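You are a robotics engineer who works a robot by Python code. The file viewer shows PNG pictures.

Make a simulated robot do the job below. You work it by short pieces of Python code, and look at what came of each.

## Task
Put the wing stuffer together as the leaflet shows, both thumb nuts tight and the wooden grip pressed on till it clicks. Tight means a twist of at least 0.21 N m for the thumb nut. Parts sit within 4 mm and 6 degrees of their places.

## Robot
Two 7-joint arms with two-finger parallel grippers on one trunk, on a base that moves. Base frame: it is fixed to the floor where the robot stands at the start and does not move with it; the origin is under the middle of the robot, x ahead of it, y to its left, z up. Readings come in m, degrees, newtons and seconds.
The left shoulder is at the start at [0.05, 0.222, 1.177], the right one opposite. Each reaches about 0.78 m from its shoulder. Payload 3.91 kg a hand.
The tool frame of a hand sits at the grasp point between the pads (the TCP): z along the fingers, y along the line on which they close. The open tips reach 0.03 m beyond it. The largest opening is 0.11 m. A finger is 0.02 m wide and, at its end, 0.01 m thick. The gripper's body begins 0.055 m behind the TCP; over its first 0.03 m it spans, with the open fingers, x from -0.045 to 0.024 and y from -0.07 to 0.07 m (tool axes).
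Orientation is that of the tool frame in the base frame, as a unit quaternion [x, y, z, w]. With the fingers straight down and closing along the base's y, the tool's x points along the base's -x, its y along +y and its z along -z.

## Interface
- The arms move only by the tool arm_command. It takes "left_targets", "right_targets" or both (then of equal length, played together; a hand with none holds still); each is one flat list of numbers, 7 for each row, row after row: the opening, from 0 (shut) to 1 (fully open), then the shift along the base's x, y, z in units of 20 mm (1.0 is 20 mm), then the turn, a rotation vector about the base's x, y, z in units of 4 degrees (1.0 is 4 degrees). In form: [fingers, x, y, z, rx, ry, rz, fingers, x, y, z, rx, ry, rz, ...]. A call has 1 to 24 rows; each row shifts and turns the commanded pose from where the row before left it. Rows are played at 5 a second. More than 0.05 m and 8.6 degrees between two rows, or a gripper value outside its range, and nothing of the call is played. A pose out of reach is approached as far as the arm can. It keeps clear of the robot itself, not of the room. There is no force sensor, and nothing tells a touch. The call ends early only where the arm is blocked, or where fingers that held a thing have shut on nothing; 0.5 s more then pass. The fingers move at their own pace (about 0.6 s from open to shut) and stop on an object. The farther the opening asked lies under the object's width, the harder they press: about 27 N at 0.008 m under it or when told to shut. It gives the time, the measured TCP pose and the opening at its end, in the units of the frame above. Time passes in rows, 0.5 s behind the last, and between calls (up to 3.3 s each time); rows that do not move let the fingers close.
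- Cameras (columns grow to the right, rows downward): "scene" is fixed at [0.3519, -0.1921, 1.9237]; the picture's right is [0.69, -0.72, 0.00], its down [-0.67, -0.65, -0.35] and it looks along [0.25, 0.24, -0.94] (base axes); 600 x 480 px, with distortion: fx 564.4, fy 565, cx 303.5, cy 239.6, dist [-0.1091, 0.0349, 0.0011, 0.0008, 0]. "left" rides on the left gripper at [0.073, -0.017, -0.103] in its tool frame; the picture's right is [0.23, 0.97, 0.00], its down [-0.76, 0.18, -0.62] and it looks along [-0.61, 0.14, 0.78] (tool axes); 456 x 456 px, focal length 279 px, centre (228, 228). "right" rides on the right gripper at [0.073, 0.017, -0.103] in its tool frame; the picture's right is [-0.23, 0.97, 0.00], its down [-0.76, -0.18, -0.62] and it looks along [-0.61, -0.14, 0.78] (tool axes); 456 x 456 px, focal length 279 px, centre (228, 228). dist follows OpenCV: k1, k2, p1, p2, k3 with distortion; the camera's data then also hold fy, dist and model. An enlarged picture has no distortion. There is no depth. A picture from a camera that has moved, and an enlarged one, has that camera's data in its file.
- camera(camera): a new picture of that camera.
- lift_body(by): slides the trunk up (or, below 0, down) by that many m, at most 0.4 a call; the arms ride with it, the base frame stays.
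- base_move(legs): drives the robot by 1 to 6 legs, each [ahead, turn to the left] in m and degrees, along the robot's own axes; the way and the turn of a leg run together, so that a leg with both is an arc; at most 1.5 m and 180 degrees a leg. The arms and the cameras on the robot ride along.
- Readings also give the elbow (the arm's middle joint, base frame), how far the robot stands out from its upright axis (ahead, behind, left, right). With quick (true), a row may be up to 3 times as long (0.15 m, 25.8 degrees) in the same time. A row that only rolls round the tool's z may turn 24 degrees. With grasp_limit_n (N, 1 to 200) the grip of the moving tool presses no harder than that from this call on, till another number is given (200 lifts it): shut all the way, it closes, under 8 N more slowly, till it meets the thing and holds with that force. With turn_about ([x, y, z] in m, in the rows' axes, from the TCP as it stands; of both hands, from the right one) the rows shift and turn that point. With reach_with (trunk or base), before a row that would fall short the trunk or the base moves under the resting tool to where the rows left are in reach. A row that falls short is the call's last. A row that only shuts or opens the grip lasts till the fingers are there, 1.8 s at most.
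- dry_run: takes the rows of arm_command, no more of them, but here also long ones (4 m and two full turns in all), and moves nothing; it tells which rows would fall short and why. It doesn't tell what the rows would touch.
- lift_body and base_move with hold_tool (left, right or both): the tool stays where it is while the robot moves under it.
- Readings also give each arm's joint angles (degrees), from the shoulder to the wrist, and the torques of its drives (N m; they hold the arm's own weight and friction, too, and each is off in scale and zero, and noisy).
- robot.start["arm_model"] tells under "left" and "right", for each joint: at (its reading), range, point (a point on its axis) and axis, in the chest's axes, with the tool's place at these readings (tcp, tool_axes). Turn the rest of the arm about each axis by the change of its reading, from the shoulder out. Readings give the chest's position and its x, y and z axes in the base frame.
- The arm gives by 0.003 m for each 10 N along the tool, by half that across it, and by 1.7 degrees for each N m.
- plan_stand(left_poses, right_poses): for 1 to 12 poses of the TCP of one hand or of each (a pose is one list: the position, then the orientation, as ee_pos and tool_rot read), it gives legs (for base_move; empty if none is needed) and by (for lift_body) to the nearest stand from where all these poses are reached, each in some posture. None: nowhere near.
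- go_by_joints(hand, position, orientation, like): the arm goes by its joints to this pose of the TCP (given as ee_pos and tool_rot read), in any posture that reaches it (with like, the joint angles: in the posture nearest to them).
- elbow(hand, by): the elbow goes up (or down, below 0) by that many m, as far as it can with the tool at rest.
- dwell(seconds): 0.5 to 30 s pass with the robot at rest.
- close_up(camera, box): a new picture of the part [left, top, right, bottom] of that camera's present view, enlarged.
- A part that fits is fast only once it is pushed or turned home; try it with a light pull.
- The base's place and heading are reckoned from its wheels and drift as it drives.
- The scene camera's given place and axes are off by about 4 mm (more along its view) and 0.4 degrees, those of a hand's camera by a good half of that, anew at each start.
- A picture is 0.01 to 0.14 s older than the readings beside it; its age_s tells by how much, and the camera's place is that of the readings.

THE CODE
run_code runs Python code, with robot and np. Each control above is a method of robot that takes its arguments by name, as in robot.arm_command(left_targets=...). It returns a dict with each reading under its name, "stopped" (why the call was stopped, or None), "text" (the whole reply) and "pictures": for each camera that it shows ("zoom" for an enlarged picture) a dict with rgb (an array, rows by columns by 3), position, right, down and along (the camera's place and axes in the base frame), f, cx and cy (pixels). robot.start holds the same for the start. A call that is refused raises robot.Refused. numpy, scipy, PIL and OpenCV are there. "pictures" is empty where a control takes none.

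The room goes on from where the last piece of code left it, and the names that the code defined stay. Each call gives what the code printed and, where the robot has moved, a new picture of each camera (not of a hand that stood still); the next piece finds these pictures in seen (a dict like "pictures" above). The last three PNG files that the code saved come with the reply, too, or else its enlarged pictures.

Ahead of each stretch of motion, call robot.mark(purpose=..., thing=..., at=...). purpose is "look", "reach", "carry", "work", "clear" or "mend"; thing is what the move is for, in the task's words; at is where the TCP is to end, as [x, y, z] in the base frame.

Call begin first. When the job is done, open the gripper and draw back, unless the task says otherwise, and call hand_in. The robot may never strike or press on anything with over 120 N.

Request:
begin()

```text
The code runs in /workdir/runs/start0.
t: 0.0
left_ee_pos: [0.4307, 0.2435, 0.9997]
left_tool_rot: [0.0, 1.0, 0.0, 0.0]
left_opening: 0.1099
left_joint angles: [77.0, 54.0, -71.0, 106.8, -94.9, 100.2, -128.9]
left_joint torques: [9.05, 0.89, 6.38, 0.49, -0.02, -0.02, 0.02]
left_elbow: [0.237, 0.4508, 1.1406]
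right_ee_pos: [0.271, -0.0674, 1.21]
right_tool_rot: [0.0, 1.0, -0.001, 0.0]
right_opening: 0.1097
right_joint angles: [106.7, 22.5, -58.8, 114.7, -57.4, 115.2, -76.0]
right_joint torques: [9.08, -0.46, 6.83, -1.36, 0.02, 0.14, -0.01]
right_elbow: [0.3153, -0.3211, 1.2673]
trunk travel left (down, up): [-0.419, 0.064]
robot x, y, heading: [0.0013, -0.0005, -0.0]
stands out: [0.479, 0.293, 0.521, 0.387]
chest position: [-0.0008, -0.0004, 1.1768]
chest axes: [[1.0, 0.0, 0.0], [0.0, 1.0, 0.0], [0.0, 0.0, 1.0]]
at 0 s; pictures: scene, right, left
```

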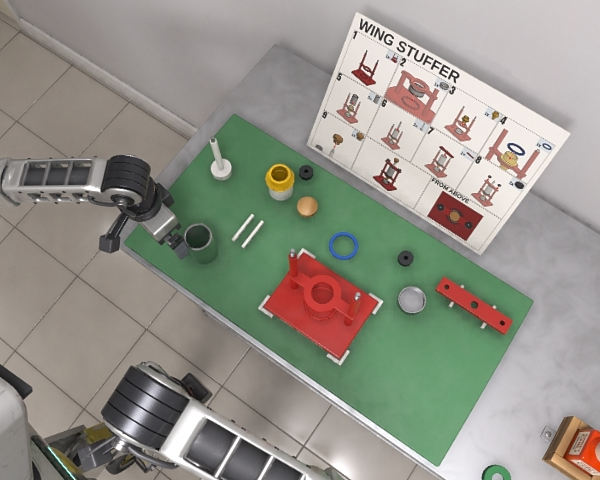

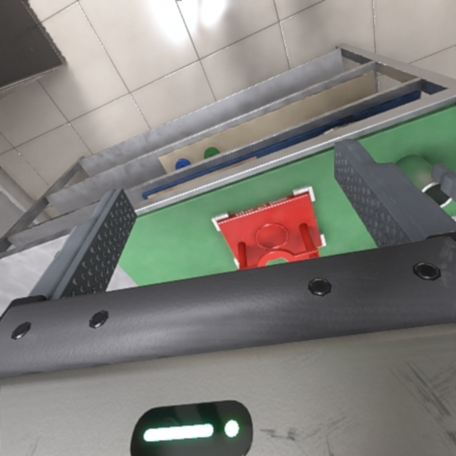

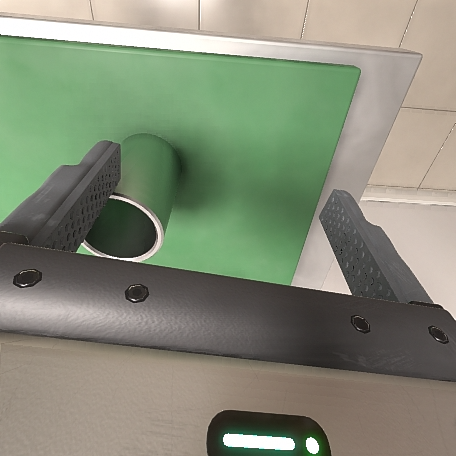

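```python
from PIL import Image
import cv2
def save(p,name):
    Image.fromarray(p['rgb'] if isinstance(p,dict) else p).save(name)
r=robot.close_up(camera='scene',box=[300,0,580,260])
print(r['text'])
p=r['pictures']['zoom']; print(p['rgb'].shape, {k:v for k,v in p.items() if k!='rgb'})
save(p,'a.png')
print(robot.start.keys())
print(robot.start['arm_model'])
```

```text
1.77 times; it has an f, cx and cy of its own
(479, 600, 3) {'position': array([ 0.3519, -0.1921,  1.9237]), 'right': array([ 0.6949, -0.7191,  0.    ]), 'down': array([-0.6747, -0.652 , -0.346 ]), 'along': array([ 0.2488,  0.2404, -0.9382]), 'f': 996.8, 'cx': 48.2, 'cy': 442.0, 'age_s': 0.047}
dict_keys(['stopped', 'text', 't', 'left_ee_pos', 'left_tool_rot', 'left_opening', 'left_joint angles', 'left_joint torques', 'left_elbow', 'right_ee_pos', 'right_tool_rot', 'right_opening', 'right_joint angles', 'right_joint torques', 'right_elbow', 'trunk travel left (down, up)', 'robot x, y, heading', 'stands out', 'chest position', 'chest axes', 'pictures', 'arm_model'])
{'left': {'at': [77.04, 54.03, -71.0, 106.76, -94.89, 100.23, -128.92], 'range': [[-66.0, 170.0], [-23.0, 147.0], [-147.0, 147.0], [2.0, 144.0], [-164.0, 164.0], [-115.0, 115.0], [-172.0, 172.0]], 'point': [[0.05, 0.1578, 0.0], [0.05, 0.2222, 0.0], [0.1011, 0.2945, -0.0118], [0.2367, 0.452, -0.0363], [0.3094, 0.3938, -0.0216], [0.4307, 0.2439, 0.0131], [0.4306, 0.2439, -0.0419]], 'axis': [[0.0, -1.0, 0.0], [0.2242, 0.0, 0.9745], [-0.5724, -0.8094, 0.1317], [0.0448, -0.1912, -0.9805], [-0.619, 0.7651, -0.1774], [0.7775, 0.6289, -0.0002], [0.0002, 0.0, 1.0]], 'slides': [False, False, False, False, False, False, False], 'tcp': [0.4306, 0.2439, -0.1769], 'tool_axes': [[-1.0, -0.0009, 0.0002], [-0.0009, 1.0, 0.0], [-0.0002, 0.0, -1.0]]}, 'right':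 {'at': [106.67, 22.49, -58.8, 114.68, -57.43, 115.16, -75.95], 'range': [[-66.0, 170.0], [-23.0, 147.0], [-147.0, 147.0], [2.0, 144.0], [-164.0, 164.0], [-115.0, 115.0], [-172.0, 172.0]], 'point': [[0.05, -0.1578, 0.0], [0.05, -0.2222, 0.0], [0.129, -0.2564, 0.0237], [0.3167, -0.3203, 0.0907], [0.3139, -0.2397, 0.1397], [0.2708, -0.0678, 0.223], [0.2708, -0.0678, 0.168]], 'axis': [[0.0, -1.0, 0.0], [0.2869, 0.0, -0.958], [0.8851, -0.3825, 0.2651], [-0.4352, -0.4786, 0.7626], [-0.2199, 0.8779, 0.4255], [-0.9701, -0.2429, -0.0002], [0.0001, 0.0003, -1.0]], 'slides': [False, False, False, False, False, False, False], 'tcp': [0.2709, -0.0677, 0.033], 'tool_axes': [[-1.0, -0.0002, -0.0001], [-0.0002, 1.0, 0.0003], [0.0001, 0.0003, -1.0]]}}
at 0 s; pictures: a.png
```

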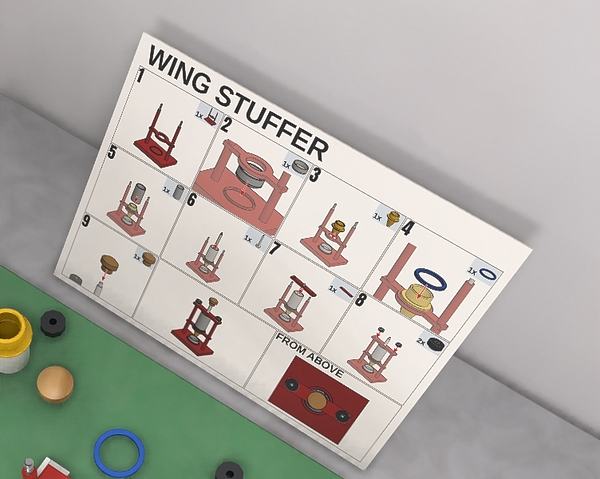

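```python
def zoom(cam,box):
    r=robot.close_up(camera=cam,box=[int(b) for b in box]); return r['pictures']['zoom']
def zc(cam,cx,cy,w,h=None):
    if h is None: h=w*0.8 if cam=='scene' else w
    return zoom(cam,[cx-w/2,cy-h/2,cx+w/2,cy+h/2])
save(zc('scene',370,65,90),'a.png');save(zc('scene',418,92,90),'b.png');save(zc('scene',466,125,90),'c.png')
```

```text
at 0 s; pictures: a.png, b.png, c.png
```

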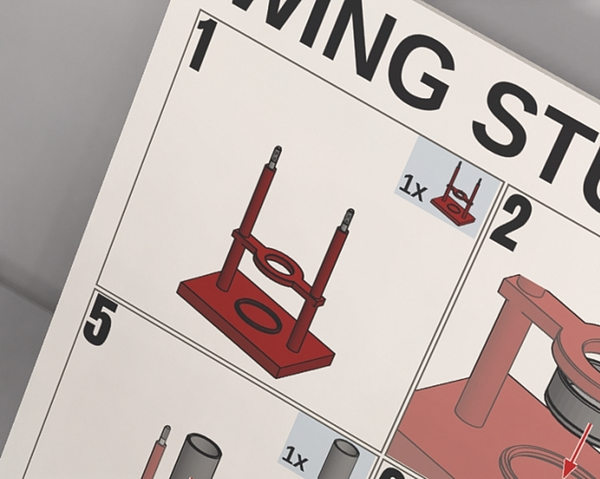

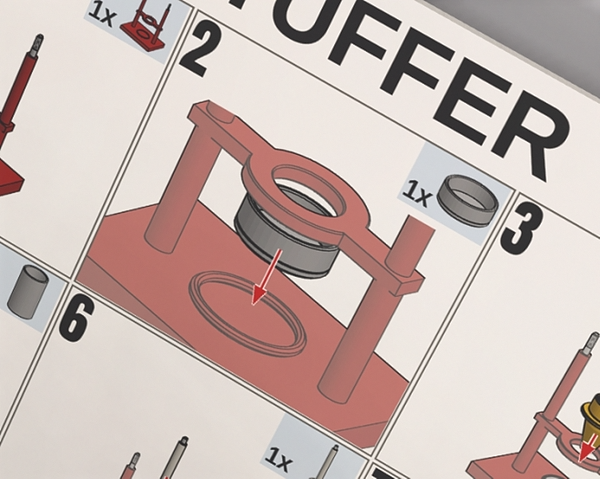

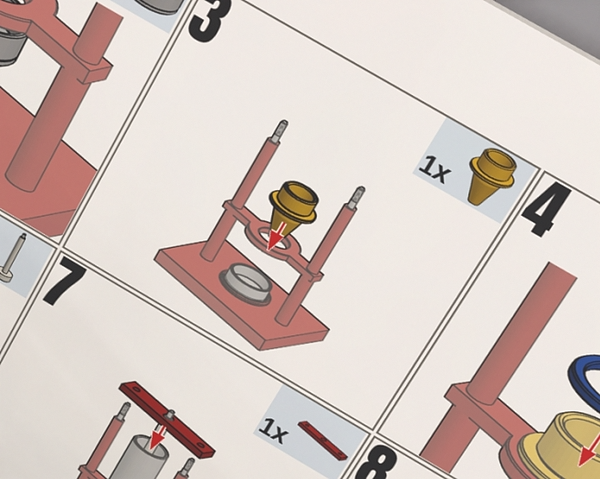

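```python
save(zc('scene',520,155,90),'a.png');save(zc('scene',353,105,90),'b.png');save(zc('scene',398,133,90),'c.png')
```

```text
at 0 s; pictures: a.png, b.png, c.png
```

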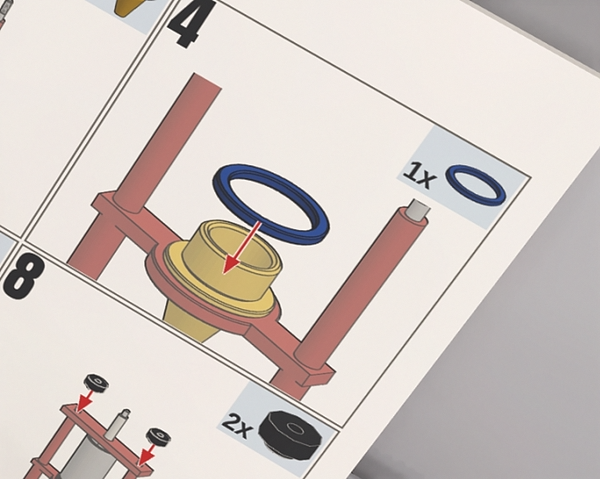

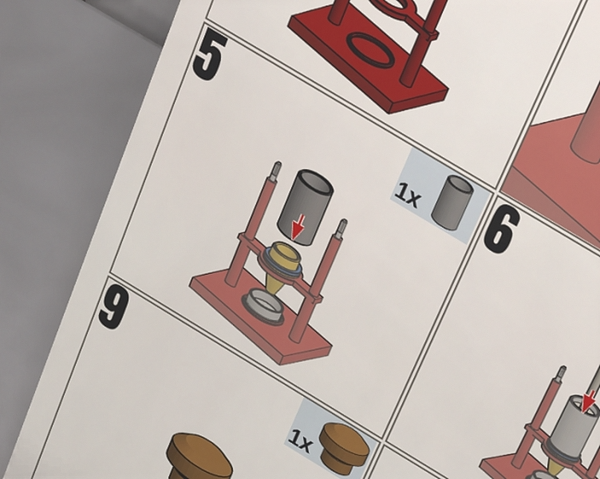

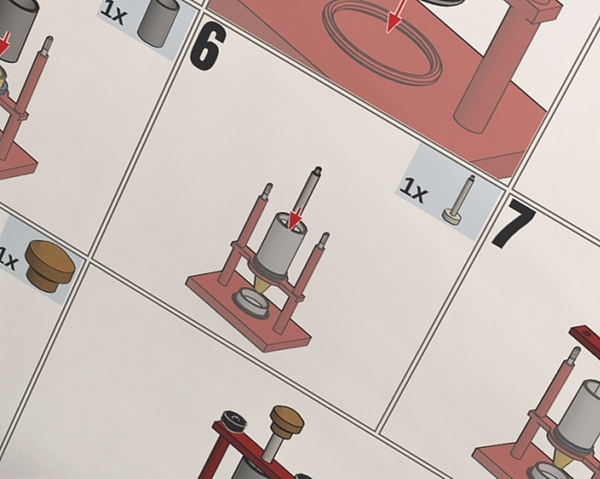

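```python
save(zc('scene',443,160,90),'a.png');save(zc('scene',493,190,90),'b.png');save(zc('scene',338,143,90),'c.png')
```

```text
at 0 s; pictures: a.png, b.png, c.png
```

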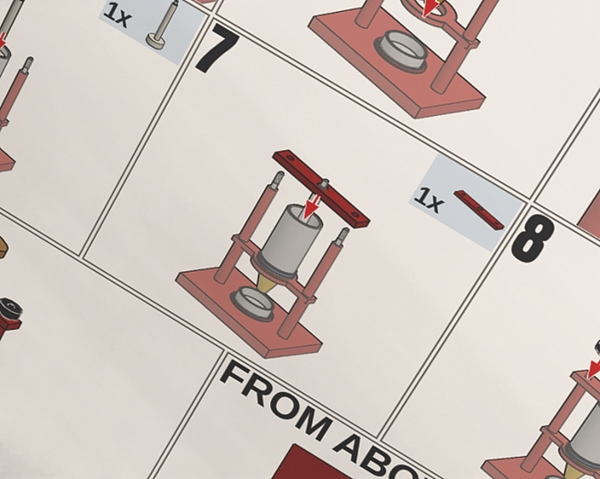

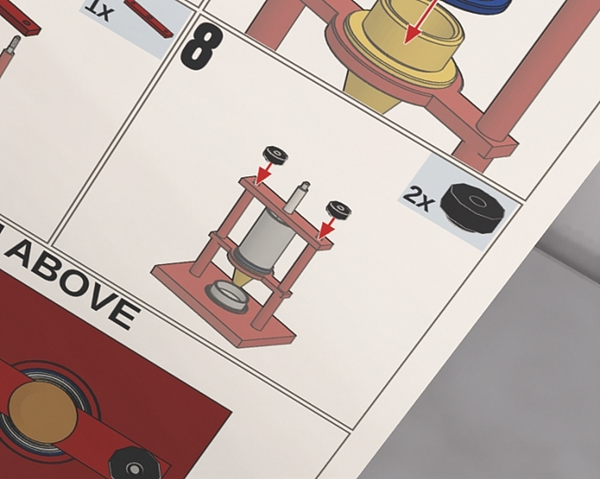

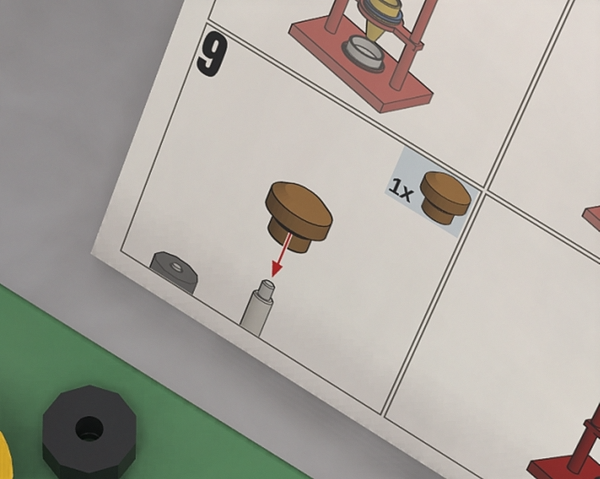

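```python
save(zc('scene',390,175,90),'a.png');save(zc('scene',455,212,90),'b.png');save(zc('scene',322,305,150),'c.png')
```

```text
at 0 s; pictures: a.png, b.png, c.png
```

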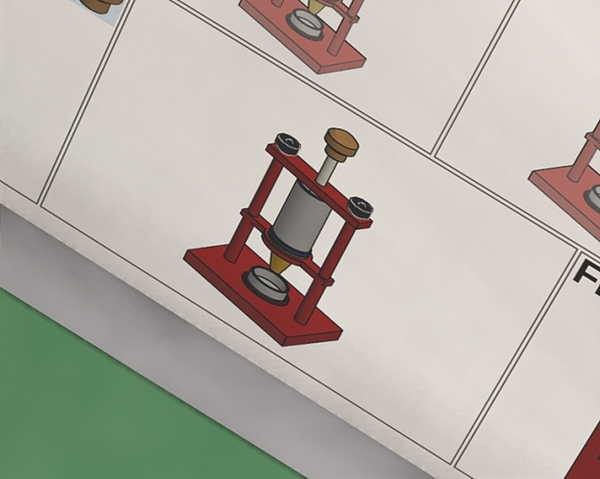

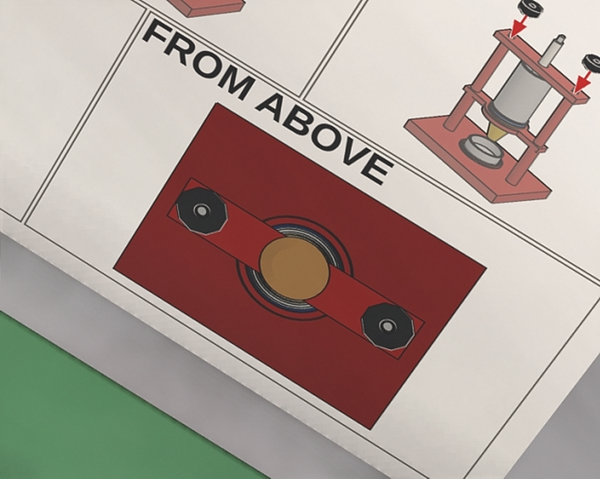

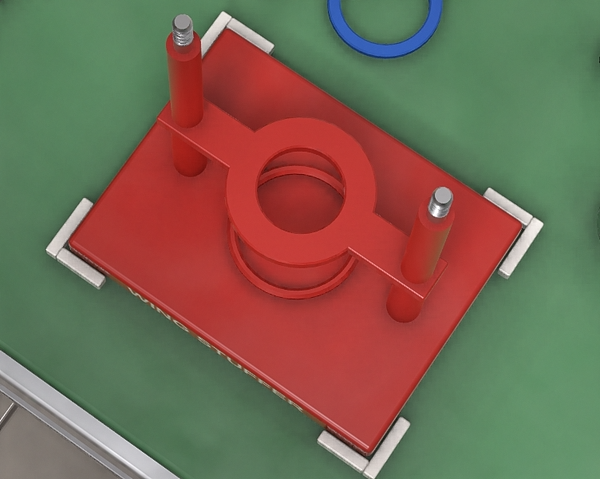

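```python
Z={}
Z['a']=zc('scene',293,185,100);Z['b']=zc('scene',222,160,100);Z['c']=zc('scene',225,238,100)
for k in 'abc': save(Z[k],k+'.png')
```

```text
at 0 s; pictures: a.png, b.png, c.png
```

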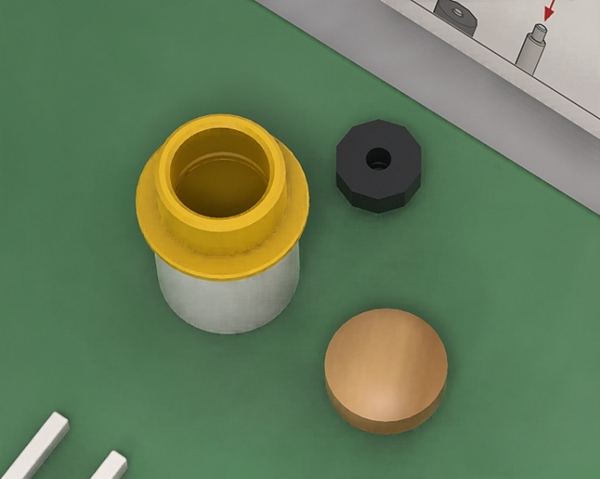

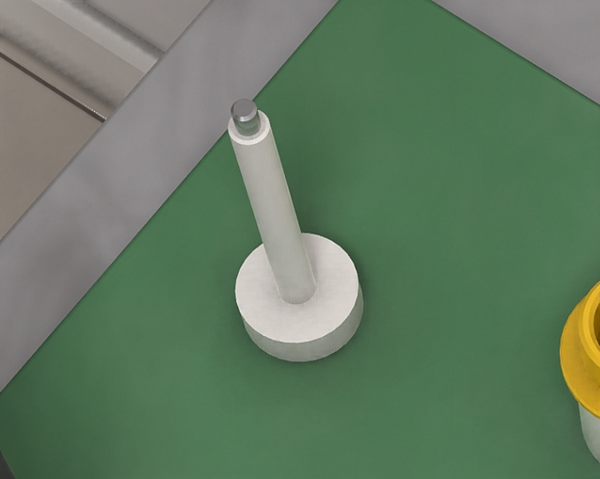

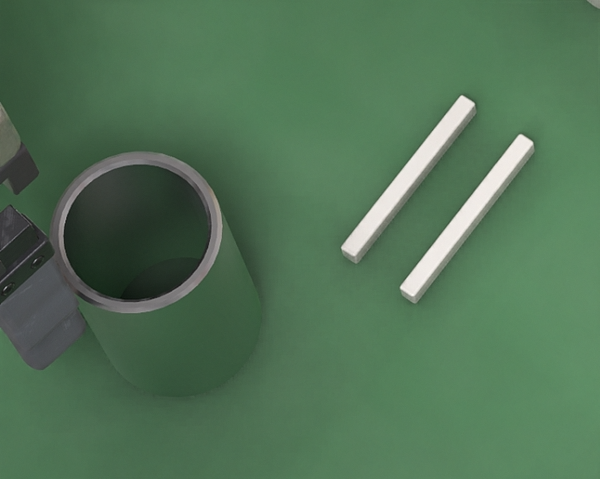

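```python
Z['d']=zc('scene',343,250,100);Z['e']=zc('scene',410,282,100);Z['f']=zc('scene',474,305,100)
for k in 'def': save(Z[k],k+'.png')
```

```text
at 0 s; pictures: d.png, e.png, f.png
```

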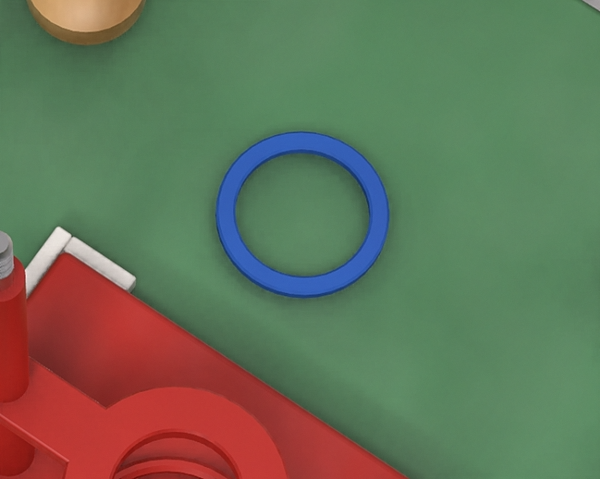

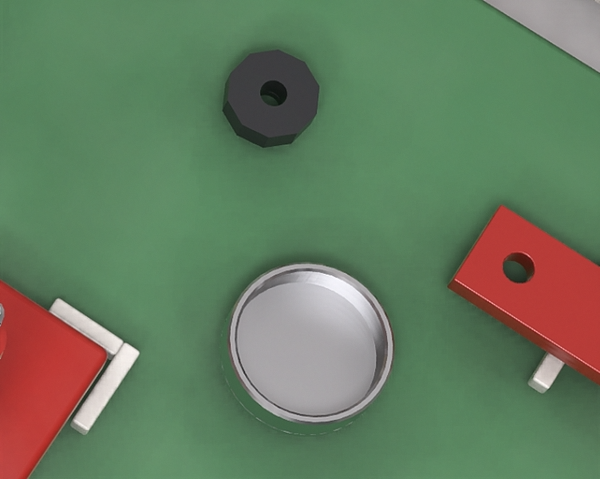

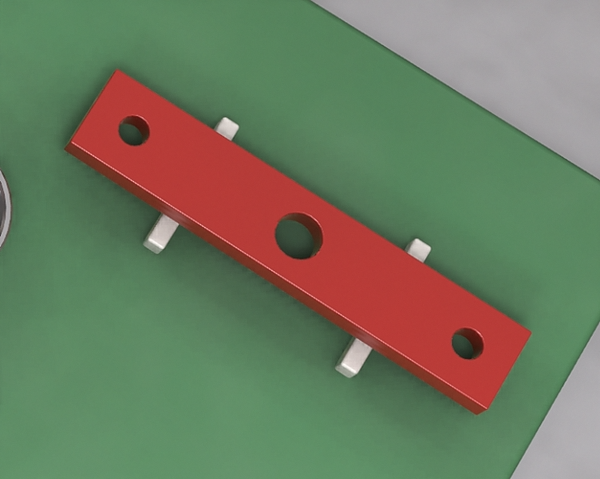

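```python
def ray(p,u,v):
    if 'dist' in p and p.get('dist') is not None and np.any(np.array(p['dist'])!=0):
        K=np.array([[p['f'],0,p['cx']],[0,p.get('fy',p['f']),p['cy']],[0,0,1.]])
        x,y=cv2.undistortPoints(np.array([[[u,v]]],float),K,np.array(p['dist'],float))[0,0]
    else:
        x=(u-p['cx'])/p['f']; y=(v-p['cy'])/p['f']
    d=np.array(p['right'])*x+np.array(p['down'])*y+np.array(p['along'])
    return np.array(p['position'],float), d/np.linalg.norm(d)
def onz(p,u,v,z):
    o,d=ray(p,u,v); return o+d*(z-o[2])/d[2]
def proj(p,X):
    X=np.atleast_2d(X)-np.array(p['position'])
    c=np.stack([X@np.array(p['right']),X@np.array(p['down']),X@np.array(p['along'])],1)
    if 'dist' in p and p.get('dist') is not None:
        K=np.array([[p['f'],0,p['cx']],[0,p.get('fy',p['f']),p['cy']],[0,0,1.]])
        return cv2.projectPoints(c,np.zeros(3),np.zeros(3),K,np.array(p['dist'],float))[0][:,0].squeeze()
    return np.stack([c[:,0]/c[:,2]*p['f']+p['cx'],c[:,1]/c[:,2]*p['f']+p['cy']],1).squeeze()
def tri(*obs):
    A=np.zeros((3,3));b=np.zeros(3);R=[]
    for p,u,v in obs:
        o,d=ray(p,u,v);M=np.eye(3)-np.outer(d,d);A+=M;b+=M@o;R.append((o,M))
    X=np.linalg.solve(A,b)
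    return X,[float(np.linalg.norm(M@(X-o))) for o,M in R]
np.set_printoptions(precision=4,suppress=True,linewidth=150)
S0=robot.start['pictures']
for k in S0: print(k,{a:b for a,b in S0[k].items() if a!='rgb'})
Z['fr']=zc('scene',322,305,150)
Z['r1']=zoom('right',[205,170,335,300]); Z['l1']=zoom('left',[60,120,210,270]); Z['l2']=zoom('left',[320,20,440,140])
for k in ['r1','l1','l2']: save(Z[k],k+'.png'); print({a:b for a,b in Z[k].items() if a!='rgb'})
```

```text
scene {'position': array([ 0.3519, -0.1921,  1.9237]), 'right': array([ 0.6949, -0.7191,  0.    ]), 'down': array([-0.6747, -0.652 , -0.346 ]), 'along': array([ 0.2488,  0.2404, -0.9382]), 'f': 564.4, 'cx': 303.5, 'cy': 239.6, 'fy': 565.0, 'dist': array([-0.1091,  0.0349,  0.0011,  0.0008,  0.    ]), 'model': 'radial', 'age_s': 0.047}
right {'position': array([ 0.198 , -0.0522,  1.313 ]), 'right': array([ 0.2259,  0.9742, -0.0004]), 'down': array([ 0.7616, -0.1763,  0.6236]), 'along': array([ 0.6075, -0.1411, -0.7816]), 'f': 279.3, 'cx': 228.0, 'cy': 228.0, 'age_s': 0.032}
left {'position': array([0.358 , 0.2273, 1.1032]), 'right': array([-0.2277,  0.9737,  0.0015]), 'down': array([0.7614, 0.1771, 0.6236]), 'along': array([ 0.607 ,  0.1432, -0.7817]), 'f': 279.3, 'cx': 228.0, 'cy': 228.0, 'age_s': 0.033}
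{'position': array([ 0.198 , -0.0522,  1.313 ]), 'right': array([ 0.2259,  0.9742, -0.0004]), 'down': array([ 0.7616, -0.1763,  0.6236]), 'along': array([ 0.6075, -0.1411, -0.7816]), 'f': 979.6, 'cx': 80.7, 'cy': 203.4, 'age_s': 0.032}
{'position': array([0.358 , 0.2273, 1.1032]), 'right': array([-0.2277,  0.9737,  0.0015]), 'down': array([0.7614, 0.1771, 0.6236]), 'along': array([ 0.607 ,  0.1432, -0.7817]), 'f': 849.0, 'cx': 510.7, 'cy': 328.3, 'age_s': 0.033}
{'position': array([0.358 , 0.2273, 1.1032]), 'right': array([-0.2277,  0.9737,  0.0015]), 'down': array([0.7614, 0.1771, 0.6236]), 'along': array([ 0.607 ,  0.1432, -0.7817]), 'f': 1061.3, 'cx': -349.6, 'cy': 790.4, 'age_s': 0.033}
at 0 s; pictures: r1.png, l1.png, l2.png
```

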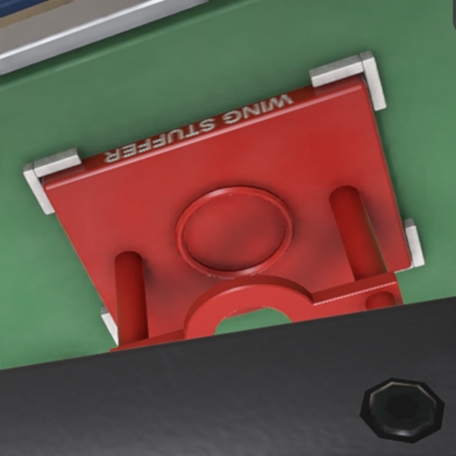

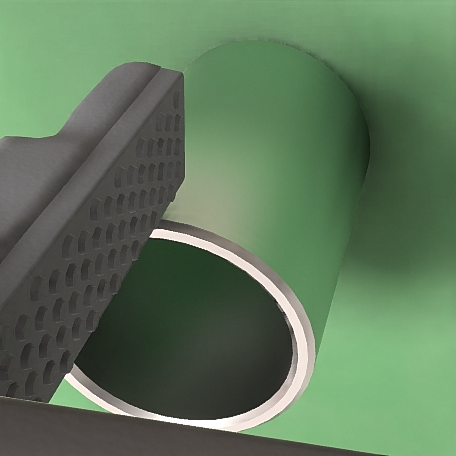

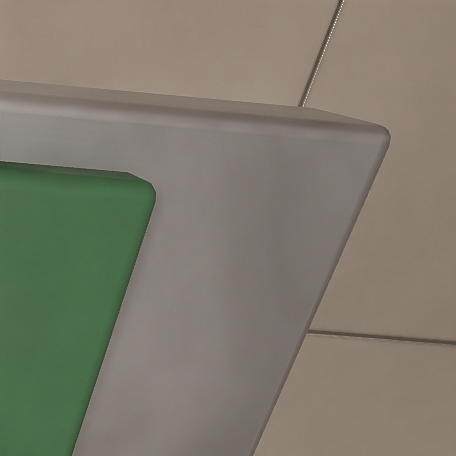

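```python
fr=Z['fr'];r1=Z['r1']
print('corner +y',tri((fr,69,243),(r1,363,84)))
print('corner -y',tri((fr,368,450),(r1,45,185)))
print('bracket +y',tri((fr,46,248),(r1,373,57)))
print('bracket -y',tri((fr,372,476),(r1,24,171)))
Z['mc']=zc('scene',135,243,60); save(Z['mc'],'a.png')
Z['fr1']=zc('scene',300,275,80); save(Z['fr1'],'b.png')
Z['fr2']=zc('scene',340,310,80); save(Z['fr2'],'c.png')
```

```text
corner +y (array([0.4773, 0.0282, 0.9007]), [0.002944964643991233, 0.0029449646439912536])
corner -y (array([ 0.5021, -0.138 ,  0.9034]), [0.004154831501674257, 0.00415483150167423])
bracket +y (array([0.4693, 0.0361, 0.891 ]), [0.0033255902701078963, 0.0033255902701078504])
bracket -y (array([ 0.4954, -0.1474,  0.8975]), [0.004756857983590627, 0.0047568579835906835])
at 0 s; pictures: a.png, b.png, c.png
```

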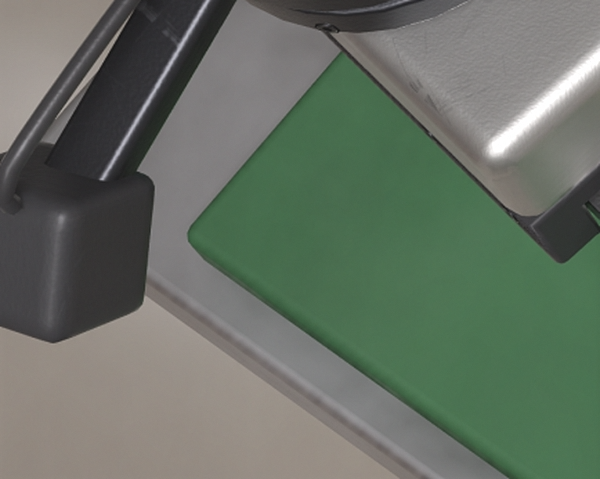

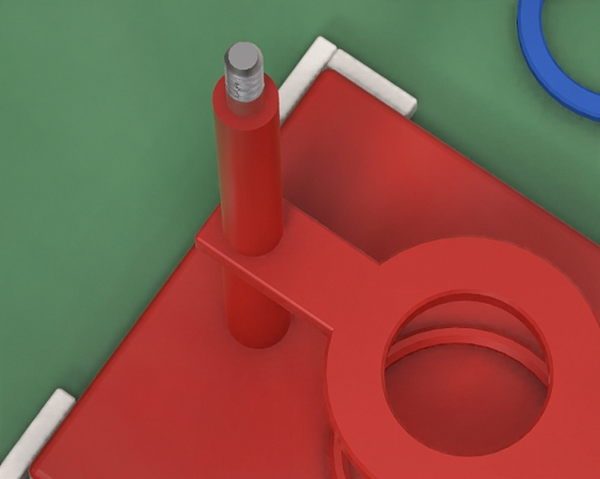

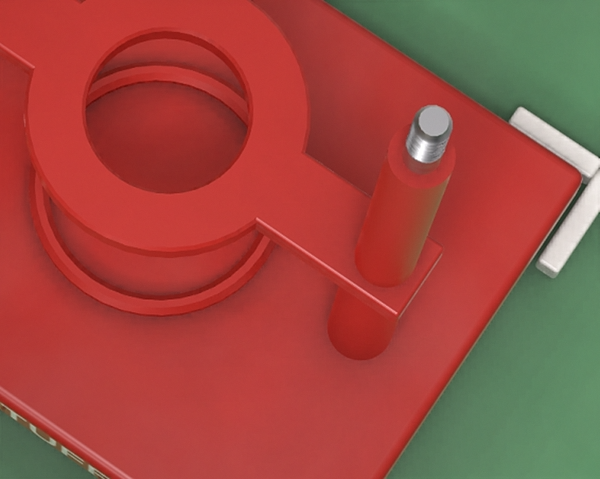

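```python
from scipy.optimize import least_squares
print('mat corner',tri((Z['mc'],189,236),(Z['l2'],156,192)))
def circ(p,pts,z):
    P=np.array([onz(p,u,v,z)[:2] for u,v in pts])
    A=np.c_[2*P,np.ones(len(P))];s=np.linalg.lstsq(A,(P**2).sum(1),rcond=None)[0]
    c=s[:2];r=np.sqrt(s[2]+c@c)
    return c,r,np.abs(np.linalg.norm(P-c,axis=1)-r).max()
for z in [0.94,0.95,0.96,0.97,0.98]:
    print(z,circ(Z['c'],[(137,151),(222,225),(133,313),(52,240)],z),circ(Z['l1'],[(162,220),(315,360),(222,433),(64,378),(260,258)],z))
for z in [0.87,0.88,0.89]:
    print(z,circ(Z['c'],[(262,320),(180,396),(230,378),(120,370)],z),circ(Z['l1'],[(255,39),(370,145),(330,68),(200,57)],z))
```

```text
mat corner (array([0.3748, 0.3419, 0.8501]), [0.001754087927380267, 0.0017540879273803243])
0.94 (array([0.4795, 0.2065]), np.float64(0.02681976698462399), np.float64(0.00028034429521767157)) (array([0.5062, 0.1767]), np.float64(0.0343863249321447), np.float64(0.0003198629472796269))
0.95 (array([0.4782, 0.2024]), np.float64(0.026547125254573967), np.float64(0.0002774943989532659)) (array([0.4972, 0.1798]), np.float64(0.032279319727965224), np.float64(0.0003002635019750191))
0.96 (array([0.4769, 0.1984]), np.float64(0.026274483524533127), np.float64(0.0002746445026961461)) (array([0.4881, 0.1829]), np.float64(0.0301723145237909), np.float64(0.00028066405667859576))
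0.97 (array([0.4757, 0.1943]), np.float64(0.026001841794484674), np.float64(0.0002717946064326425)) (array([0.479, 0.186]), np.float64(0.028065309319621912), np.float64(0.000261064611387498))
0.98 (array([0.4744, 0.1903]), np.float64(0.02572920006444131), np.float64(0.0002689447101746484)) (array([0.4699, 0.1891]), np.float64(0.02595830411543817), np.float64(0.00024146516607807117))
0.87 (array([0.4779, 0.2004]), np.float64(0.026239773349400974), np.float64(7.634417075213021e-05)) (array([0.4839, 0.1843]), np.float64(0.028872548915667408), np.float64(0.0001284637431909555))
0.88 (array([0.4767, 0.1967]), np.float64(0.0259907482630415), np.float64(7.561963652951559e-05)) (array([0.4785, 0.1861]), np.float64(0.027634446475036042), np.float64(0.00012295500634020365))
0.89 (array([0.4755, 0.193 ]), np.float64(0.025741723176685622), np.float64(7.489510231214677e-05)) (array([0.4731, 0.188 ]), np.float64(0.026396344034395527), np.float64(0.00011744626949698397))
at 0 s; pictures: none, as the robot has not moved
```

```python
def height(p,u,v,xy):
    o,d=ray(p,u,v); t=((np.array(xy)-o[:2])@d[:2])/(d[:2]@d[:2]); X=o+t*d; return X[2],np.linalg.norm(X[:2]-xy)
zm=0.888; zb=0.902
for uv in [(69,243),(368,450),(524,226),(228,27)]: print(onz(fr,*uv,zb))
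f1,f2=Z['fr1'],Z['fr2']
pL=onz(f1,259,319,zb); pR=onz(f2,360,330,zb); print('posts',pL,pR,np.linalg.norm(pL-pR))
print('L bridge',height(f1,254,226,pL[:2]),'top',height(f1,246,100,pL[:2]),'stud',height(f1,243,56,pL[:2]))
print('R bridge',height(f2,387,257,pR[:2]),'top',height(f2,422,157,pR[:2]),'stud',height(f2,433,121,pR[:2]))
print('seat ring outer',circ(fr,[(229,237),(295,298),(352,268),(298,165)],zb+0.003))
C=(pL+pR)/2
print('bridge centre',height(fr,301,190,C[:2]))
print('bridge ring',circ(fr,[(226,190),(301,118),(377,190),(301,262)],0.975),circ(f2,[(83,110),(168,28),(254,110),(168,193)],0.975))
print('dish',circ(Z['e'],[(229,342),(312,263),(395,342),(312,423)],zm+0.018))
print('nut R',circ(Z['e'],[(225,92),(274,49),(320,92),(272,138)],zm+0.016),circ(Z['e'],[(260,93),(273,80),(287,93),(273,106)],zm+0.016))
print('ring',circ(Z['d'],[(215,212),(302,131),(389,212),(302,293)],zm+0.005),circ(Z['d'],[(234,212),(302,149),(370,212),(302,277)],zm+0.005))
print('nut L',circ(Z['a'],[(336,158),(379,119),(423,158),(379,199)],zm+0.016))
print('grip',circ(Z['a'],[(324,365),(386,308),(448,365),(386,422)],zm+0.022))
cupc=circ(Z['a'],[(158,275),(228,334),(299,275),(180,316)],zm);print('cup',cupc)
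print('nozzle top h',height(Z['a'],220,172,cupc[0]),'flange',height(Z['a'],222,199,cupc[0]))
print('nozzle',circ(Z['a'],[(156,172),(220,113),(285,172),(220,232)],0.955),circ(Z['a'],[(136,200),(222,277),(309,200)],0.94))
pc=circ(Z['b'],[(243,328),(303,362),(364,305),(345,346)],zm);print('plunger',pc)
print(height(Z['b'],297,287,pc[0]),height(Z['b'],249,126,pc[0]),height(Z['b'],244,108,pc[0]))
print(circ(Z['b'],[(235,290),(297,233),(359,287),(298,342)],zm+0.014),circ(Z['b'],[(228,126),(270,126),(249,144)],zm+0.12))
for uv in [(134,130),(299,235),(467,343),(117,69),(65,147),(485,408),(531,333)]: print(onz(Z['f'],*uv,zm+0.02))
```

```text
[0.4774 0.031  0.902 ]
[ 0.5042 -0.1342  0.902 ]
[ 0.631  -0.1163  0.902 ]
[0.6056 0.0517 0.902 ]
posts [0.545  0.0178 0.902 ] [ 0.5636 -0.1015  0.902 ] 0.1207748601702825
L bridge (np.float64(0.9822842118002472), np.float64(3.289454613527474e-05)) top (np.float64(1.0744578342477968), np.float64(0.00018887131589906379)) stud (np.float64(1.1029417456677348), np.float64(0.0002997628159998065))
R bridge (np.float64(0.9823545328882345), np.float64(0.00019561282134049766)) top (np.float64(1.0745745340496815), np.float64(3.610292888505803e-05)) stud (np.float64(1.103417301497873), np.float64(0.00031546767347576305))
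seat ring outer (array([ 0.5546, -0.0415]), np.float64(0.03152258786114653), np.float64(0.0002782004088509593))
bridge centre (np.float64(0.9802052180017196), np.float64(1.7672137297042062e-05))
bridge ring (array([ 0.5559, -0.0409]), np.float64(0.03269468683721816), np.float64(0.00029582497123138707)) (array([ 0.5557, -0.0409]), np.float64(0.019862604430038604), np.float64(6.0517730496346955e-05))
dish (array([ 0.677 , -0.1591]), np.float64(0.02582754117007776), np.float64(0.00012318998560705355))
nut R (array([ 0.7317, -0.0968]), np.float64(0.015214642982439108), np.float64(7.978264174266642e-05)) (array([ 0.732 , -0.0969]), np.float64(0.0043812670256473075), np.float64(3.869114533011815e-05))
ring (array([0.6706, 0.008 ]), np.float64(0.028073547007356325), np.float64(0.00015854242359891746)) (array([0.6703, 0.0077]), np.float64(0.022058317866395876), np.float64(6.424012317256256e-06))
nut L (array([0.7317, 0.1671]), np.float64(0.014929059901176808), np.float64(0.00019203376640140706))
grip (array([0.6766, 0.1111]), np.float64(0.020414430686502415), np.float64(2.0049240590028217e-05))
cup (array([0.672 , 0.1806]), np.float64(0.024013336471232997), np.float64(0.00016255067380436736))
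nozzle top h (np.float64(0.9603572743989921), np.float64(8.681258057905881e-05)) flange (np.float64(0.9411356509421661), np.float64(0.00020435797728583937))
nozzle (array([0.6738, 0.1826]), np.float64(0.021012362852970676), np.float64(0.00029095704963943286)) (array([0.6725, 0.1812]), np.float64(0.028137948528635322), np.float64(1.0259154636926837e-14))
plunger (array([0.618 , 0.2984]), np.float64(0.02167500839554042), np.float64(0.00022488338841408773))
(np.float64(0.9024050654336027), np.float64(0.00025511209917030705)) (np.float64(1.0108097759641526), np.float64(0.00011946305657530338)) (np.float64(1.0216863434019916), np.float64(0.00021428326724398194))
(array([0.6183, 0.2984]), np.float64(0.02117496627412065), np.float64(0.00015546930552158209)) (array([0.6191, 0.2999]), np.float64(0.0066054520452656544), np.float64(2.300850482361838e-14))
[ 0.7401 -0.1902  0.908 ]
[ 0.7496 -0.2496  0.908 ]
[ 0.7587 -0.3089  0.908 ]
[ 0.7522 -0.1733  0.908 ]
[ 0.7203 -0.1778  0.908 ]
[ 0.7462 -0.3254  0.908 ]
[ 0.7753 -0.3215  0.908 ]
at 0 s; pictures: none, as the robot has not moved
```

```python
Z['g']=zc('scene',145,215,130);Z['base']=zoom('scene',[0,280,250,480]);Z['rr']=zoom('right',[0,0,456,300])
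save(Z['g'],'a.png');save(Z['base'],'b.png');save(Z['rr'],'c.png')
q=[0,1,0,0]
print(robot.plan_stand(left_poses=[[0.732,0.167,0.92]+q,[0.545,0.018,1.13]+q],right_poses=[[0.732,-0.097,0.92]+q,[0.564,-0.1,1.13]+q])['text'])
print(robot.plan_stand(right_poses=[[0.732,-0.097,0.92]+q,[0.75,-0.25,0.92]+q,[0.564,-0.1,1.13]+q])['text'])
sc=S0['scene']
for uv in [(120,252),(200,307),(430,474),(438,465),(533,301),(233,114)]: print(uv,onz(sc,*uv,0.884))
```

```text
legs: [[0.15, 0.0]]
by: 0.0
legs: [[0.15, 0.0], [0.0, 30.0]]
by: 0.0
(120, 252) [0.3576 0.3165 0.884 ]
(200, 307) [0.3941 0.1208 0.884 ]
(430, 474) [ 0.4687 -0.3845  0.884 ]
(438, 465) [ 0.4897 -0.385   0.884 ]
(533, 301) [ 0.8437 -0.3297  0.884 ]
(233, 114) [0.7294 0.3842 0.884 ]
at 0 s; pictures: scene, a.png, b.png, c.png
```

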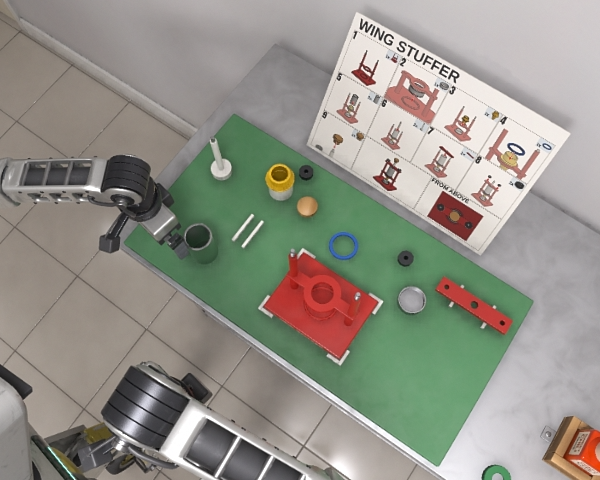

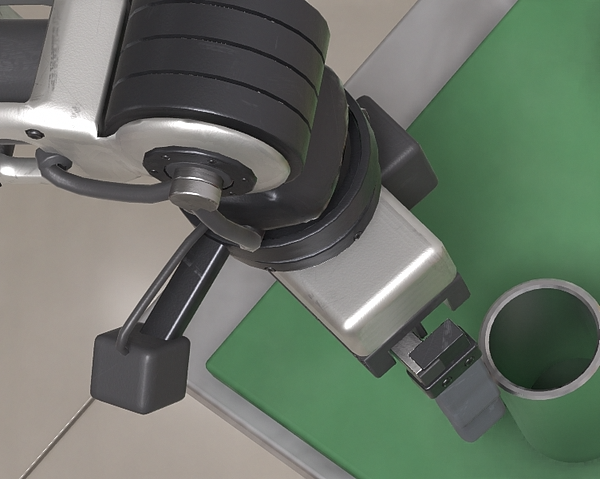

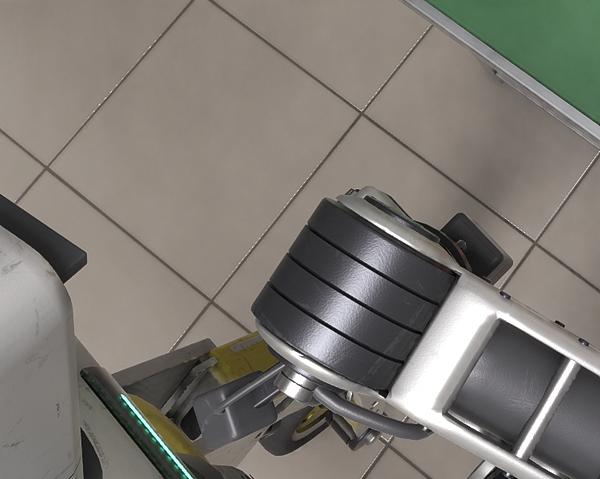

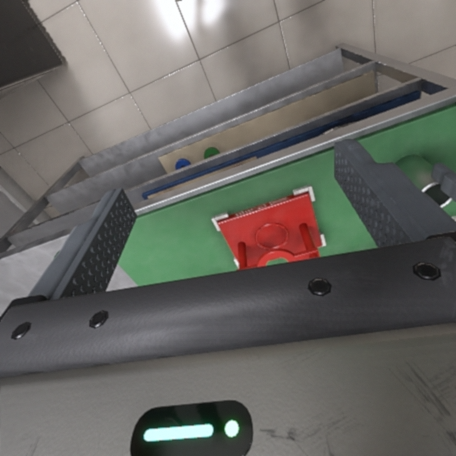

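```python
b=Z['base']
for uv in [(213,338),(262,333),(325,410),(380,440)]:
    print(uv,[onz(b,*uv,z) for z in (0.0,0.1,0.25)])
print('leg',onz(b,497,78,0.0))
rp=S0['right']
for uv in [(338,47),(80,160),(66,62),(27,0),(0,88)]: print(uv,onz(rp,*uv,0.0),onz(rp,*uv,0.15))
g=Z['g']
from scipy.spatial.transform import Rotation as Rot
def T2B(pos,q,pt): return np.array(pos)+Rot.from_quat(q).apply(pt)
lp,lq=robot.start['left_ee_pos'],robot.start['left_tool_rot']
im=g['rgb'].copy()
def poly(im,p,P,col=(255,0,0),closed=True,sc=1):
    uv=np.atleast_2d(proj(p,np.array(P)))
    cv2.polylines(im,[np.round(((uv+0.5)*sc-0.5)*16).astype(np.int32)],closed,col,1,cv2.LINE_AA,4)
for z in (-0.055,-0.085):
    poly(im,g,T2B(lp,lq,[[-0.045,-0.07,z],[0.024,-0.07,z],[0.024,0.07,z],[-0.045,0.07,z]]))
for s in (1,-1): poly(im,g,T2B(lp,lq,[[-0.01,s*0.055,0.03],[0.01,s*0.055,0.03],[0.01,s*0.065,0.03],[-0.01,s*0.065,0.03]]),(0,255,255))
u=proj(g,T2B(lp,lq,[0.073,-0.017,-0.103]));cv2.circle(im,tuple(int(x) for x in u),3,(255,255,0))
save(im,'a.png')
```

```text
(213, 338) [array([-0.1123,  0.3686,  0.    ]), array([-0.0881,  0.3395,  0.1   ]), array([-0.0519,  0.2957,  0.25  ])]
(262, 333) [array([-0.0594,  0.3236,  0.    ]), array([-0.038 ,  0.2968,  0.1   ]), array([-0.0059,  0.2566,  0.25  ])]
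(325, 410) [array([-0.0628,  0.1797,  0.    ]), array([-0.0413,  0.1604,  0.1   ]), array([-0.0089,  0.1314,  0.25  ])]
(380, 440) [array([-0.0347,  0.0947,  0.    ]), array([-0.0146,  0.0798,  0.1   ]), array([0.0155, 0.0574, 0.25  ])]
leg [0.4249 0.3556 0.    ]
(338, 47) [0.4227 0.3429 0.    ] [0.397  0.2977 0.15  ]
(80, 160) [ 0.6234 -0.9166 -0.    ] [ 0.5748 -0.8179  0.15  ]
(66, 62) [ 0.2252 -0.7376  0.    ] [ 0.222  -0.6593  0.15  ]
(27, 0) [ 0.0181 -0.7627  0.    ] [ 0.0387 -0.6815  0.15  ]
(0, 88) [ 0.2476 -1.0701  0.    ] [ 0.242  -0.9538  0.15  ]
at 0 s; pictures: a.png
```

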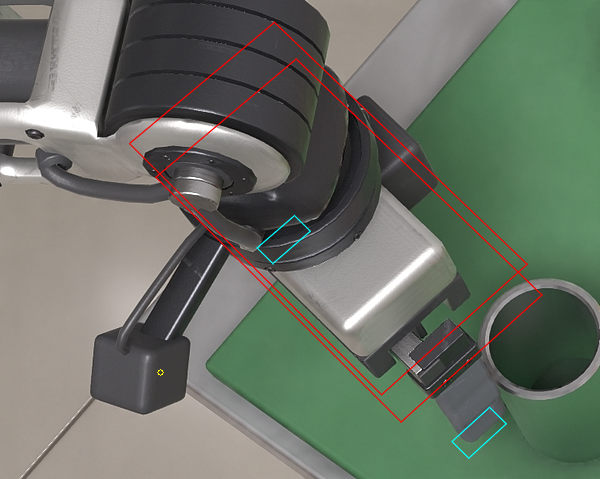

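```python
import time
from scipy.spatial.transform import Slerp
from scipy.interpolate import CubicSpline, PchipInterpolator
def ori(yaw,tilt):
    # fingers lean forward by tilt toward heading yaw, camera (tool x) on the upper/forward side
    t=np.radians(tilt)
    R0=np.array([[np.cos(t),0,np.sin(t)],[0,-1,0],[np.sin(t),0,-np.cos(t)]]).T
    return Rot.from_euler('z',yaw,degrees=True)*Rot.from_matrix(R0)
ST=dict(robot.start)
CMD={h:[np.array(ST[h+'_ee_pos'],float),Rot.from_quat(ST[h+'_tool_rot']),1.0] for h in ('left','right')}
def meas(h): return np.array(ST[h+'_ee_pos'],float),Rot.from_quat(ST[h+'_tool_rot'])
def plan(h,wps,v=0.04,w=7.5,blend=0.25,start=None,ease=True):
    """wps: list of (pos,rot,open) (None keeps). smooth rows through them"""
    p,R,o=start or CMD[h]; P=[np.array(p)];Rs=[R];O=[o]
    for a in wps:
        a=list(a)+[None]*(3-len(a))
        P.append(np.array(a[0],float) if a[0] is not None else P[-1]);Rs.append(a[1] if a[1] is not None else Rs[-1]);O.append(a[2] if a[2] is not None else O[-1])
    d=[max(np.linalg.norm(P[i+1]-P[i])/v,np.degrees((Rs[i+1]*Rs[i].inv()).magnitude())/w,1e-3) for i in range(len(wps))]
    s=np.r_[0,np.cumsum(d)];L=s[-1]
    if ease:
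        n=int(np.ceil(L+1.0)) if L>1 else (2 if L>0.5 else 1)
        wts=np.ones(n)
        if n>2: wts[0]=wts[-1]=0.5
    else: n=int(np.ceil(L-1e-6));wts=np.ones(n)
    ss=np.cumsum(wts)/wts.sum()*L; ss[-1]=L
    sl=Slerp(s,Rot.concatenate(Rs));P=np.array(P)
    def lin(x): return np.array([np.interp(x,s,P[:,k]) for k in range(3)])
    out=[]
    for x in ss:
        q=lin(x)
        for i in range(1,len(s)-1):
            b=min(d[i-1],d[i])*blend*2 if blend else 0; b=min(b,min(d[i-1],d[i])*0.5)
            if b>0 and abs(x-s[i])<b:
                t=(x-s[i]+b)/(2*b);q=(1-t)**2*lin(s[i]-b)+2*t*(1-t)*P[i]+t*t*lin(s[i]+b)
        out.append((q,sl(min(x,L)),float(np.interp(x,s,O))))
    return out
def rows(h,poses,start=None):
    p,R,o=start or CMD[h];out=[]
    for q,S,oo in poses:
        out.append([float(np.clip(oo,0,1))]+list((q-p)/0.02)+list(np.degrees((S*R.inv()).as_rotvec())/4));p,R=q,S
    return out
def flat(r): return [float(x) for a in r for x in a]
def dry(h,poses):
    return robot.dry_run(**{h+'_targets':flat(rows(h,poses))})['text']
AM=robot.start['arm_model']
def fk(h,q,chest=None):
    m=AM[h];R=np.eye(3);t=np.zeros(3);pts=[]
    for i in range(7):
        a=np.array(m['axis'][i]);p=np.array(m['point'][i]);pts.append(R@p+t)
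        Ri=Rot.from_rotvec(a/np.linalg.norm(a)*np.radians(q[i]-m['at'][i])).as_matrix()
        t=R@(p-Ri@p)+t;R=R@Ri
    c=np.array(ST['chest position'] if chest is None else chest)
    return R@np.array(m['tcp'])+t+c,Rot.from_matrix(R@np.array(m['tool_axes']).T),np.array(pts)+c
def ik(h,p,R,q0,chest=None,reg=2e-5):
    rg=np.array(AM[h]['range']);q0=np.clip(q0,rg[:,0]+1e-3,rg[:,1]-1e-3)
    def f(q):
        a,b,_=fk(h,q,chest);return np.r_[a-p,0.2*(b*R.inv()).as_rotvec(),reg*(q-q0)]
    s=least_squares(f,q0,bounds=(rg[:,0],rg[:,1]),x_scale=30);return s.x,np.linalg.norm(s.fun[:6])
Rd=ori(30,55)
def tcp_for(pt,R,off): return np.array(pt)-R.apply(off)
pre=tcp_for([0.677,-0.159,0.96],Rd,[0,0,0.02])
ps=plan('right',[([0.42,-0.24,1.13],ori(100,25),0.8),(pre,Rd,0.66)])
q=np.array(ST['right_joint angles'])
for p,R,o in ps:
    q,e=ik('right',p,R,q);print(p,np.round(q),round(e,4),fk('right',q)[2][3])
print(len(ps));print(dry('right',ps[:24]))
```

```text
[ 0.2775 -0.0749  1.2065] [106.  25. -59. 115. -58. 115. -75.] 0.0 [ 0.3138 -0.3306  1.2623]
[ 0.2904 -0.0898  1.1996] [104.  29. -60. 114. -58. 114. -73.] 0.0 [ 0.3079 -0.3512  1.2511]
[ 0.3033 -0.1048  1.1927] [102.  33. -60. 114. -59. 113. -71.] 0.0 [ 0.3004 -0.3704  1.2405]
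[ 0.3162 -0.1197  1.1857] [100.  37. -61. 113. -60. 112. -69.] 0.0 [ 0.2916 -0.3879  1.2305]
[ 0.3291 -0.1347  1.1788] [ 98.  41. -61. 112. -61. 111. -67.] 0.0 [ 0.2819 -0.4038  1.2213]
[ 0.342  -0.1496  1.1719] [ 97.  44. -61. 111. -62. 110. -65.] 0.0 [ 0.2718 -0.4178  1.213 ]
[ 0.3549 -0.1646  1.1649] [ 95.  47. -62. 109. -62. 109. -64.] 0.0 [ 0.2616 -0.4301  1.2057]
[ 0.3685 -0.1781  1.1575] [ 94.  50. -62. 107. -63. 107. -62.] 0.0 [ 0.2526 -0.4397  1.1992]
[ 0.3831 -0.1895  1.1492] [ 92.  52. -63. 105. -64. 106. -60.] 0.0 [ 0.2456 -0.4465  1.1934]
[ 0.3986 -0.1988  1.1402] [ 91.  53. -64. 103. -65. 104. -58.] 0.0 [ 0.2408 -0.451   1.1881]
[ 0.4152 -0.206   1.1303] [ 89.  54. -64. 100. -66. 101. -55.] 0.0 [ 0.2382 -0.4533  1.1831]
[ 0.4327 -0.2112  1.1197] [ 88.  54. -65.  97. -67.  99. -52.] 0.0 [ 0.2379 -0.4536  1.1783]
[ 0.4512 -0.2142  1.1083] [ 86.  55. -65.  96. -69.  93. -50.] 0.0 [ 0.233  -0.4575  1.1716]
[ 0.4707 -0.2152  1.0961] [ 83.  56. -65.  95. -71.  87. -47.] 0.0 [ 0.2298 -0.4597  1.1646]
[ 0.4912 -0.214   1.0831] [ 81.  56. -66.  94. -74.  81. -44.] 0.0 [ 0.2287 -0.46    1.1574]
[ 0.5127 -0.2108  1.0694] [ 79.  56. -66.  93. -76.  74. -40.] 0.0 [ 0.2299 -0.4584  1.1497]
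[ 0.5352 -0.2054  1.0548] [ 77.  55. -67.  92. -80.  67. -36.] 0.0 [ 0.2336 -0.4544  1.1414]
[ 0.5583 -0.1985  1.0397] [ 75.  53. -67.  90. -84.  60. -30.] 0.0 [ 0.2394 -0.4481  1.1327]
[ 0.5816 -0.1916  1.0245] [ 73.  50. -68.  88. -88.  54. -24.] 0.0 [ 0.2464 -0.44    1.1236]
[ 0.6048 -0.1846  1.0094] [ 71.  48. -69.  85. -94.  48. -17.] 0.0 [ 0.2546 -0.4296  1.1141]
[ 0.628  -0.1776  0.9942] [  69.   44.  -70.   82. -101.   42.   -8.] 0.0 [ 0.2638 -0.4165  1.1038]
[ 0.6512 -0.1707  0.9791] [  68.   40.  -70.   78. -110.   37.    2.] 0.0 [ 0.2736 -0.4     1.0922]
[ 0.6628 -0.1672  0.9715] [  67.   38.  -70.   75. -114.   35.    7.] 0.0 [ 0.2786 -0.3902  1.086 ]
23
every row is in reach
at 0 s; pictures: scene
```

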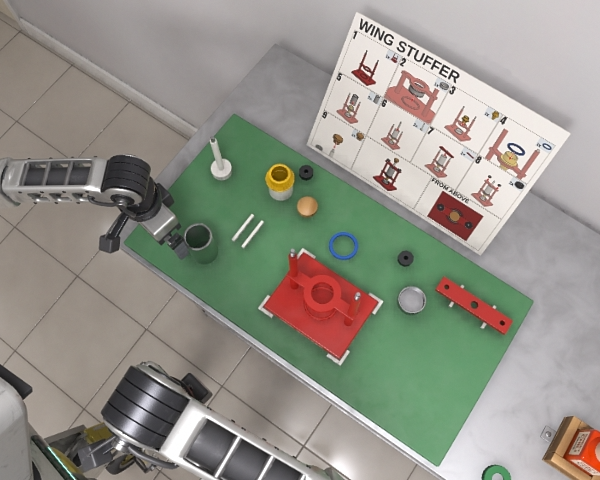

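```python
def hires(cam,n=3,box=None,sc=None):
    base=robot.camera(camera=cam)['pictures'][cam];H,W=base['rgb'].shape[:2]
    l,t,r_,b_=box or (0,0,W,H)
    sc=sc or n
    tw,th=W/sc,H/sc
    nx=int(np.ceil((r_-l-tw)/(tw-6)))+1;ny=int(np.ceil((b_-t-th)/(th-6)))+1
    out={k:base[k] for k in ('position','right','down','along')}
    out['f']=base['f']*sc;out['cx']=(base['cx']-l)*sc;out['cy']=(base['cy']-t)*sc
    w,h=int((r_-l)*sc),int((b_-t)*sc);acc=np.zeros((h,w,3));wt=np.zeros((h,w))
    for x in np.linspace(l,max(l,r_-tw),max(nx,1)):
        for y in np.linspace(t,max(t,b_-th),max(ny,1)):
            z=zoom(cam,[x,y,min(W,x+tw),min(H,y+th)]);s=out['f']/z['f']
            M=np.array([[s,0,out['cx']-0.5-s*(z['cx']-0.5)],[0,s,out['cy']-0.5-s*(z['cy']-0.5)]])
            hh,ww=z['rgb'].shape[:2];yy,xx=np.mgrid[:hh,:ww];m=np.minimum(np.minimum(xx+1,ww-xx),np.minimum(yy+1,hh-yy)).clip(0,20).astype(float)
            m2=cv2.warpAffine(m,M,(w,h));acc+=cv2.warpAffine(z['rgb'].astype(float),M,(w,h),flags=cv2.INTER_CUBIC,borderMode=cv2.BORDER_REPLICATE)*m2[...,None];wt+=m2
    out['rgb']=(acc/np.maximum(wt,1e-6)[...,None]).clip(0,255).astype(np.uint8)
    out['cx']-=0.5;out['cy']-=0.5;out['cam']=cam
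    if cam!='scene': out['tcp'],out['R']=meas(cam);out['open']=ST[cam+'_opening']
    return out
V={}
t0=time.time()
V['r0']=hires('right');V['l0']=hires('left');V['s0']=hires('scene',box=(90,110,550,400),sc=6)
print(time.time()-t0)
for k in ('r0','l0'):
    p=V[k];print(k,p['R'].inv().apply(p['position']-p['tcp']),p['R'].inv().apply(np.array([p['right'],p['down'],p['along']])))
save(V['r0'],'a.png');save(V['l0'],'b.png');save(cv2.resize(V['s0']['rgb'],None,fx=0.5,fy=0.5,interpolation=cv2.INTER_AREA),'c.png')
```

```text
23.040761709213257
r0 [ 0.073  0.015 -0.103] [[-0.2259  0.9742 -0.0015]
 [-0.7616 -0.1775 -0.6232]
 [-0.6075 -0.1395  0.7819]]
l0 [ 0.0727 -0.0162 -0.1035] [[ 0.2277  0.9737 -0.0015]
 [-0.7614  0.1771 -0.6236]
 [-0.607   0.1432  0.7817]]
at 0 s; pictures: a.png, b.png, c.png
```

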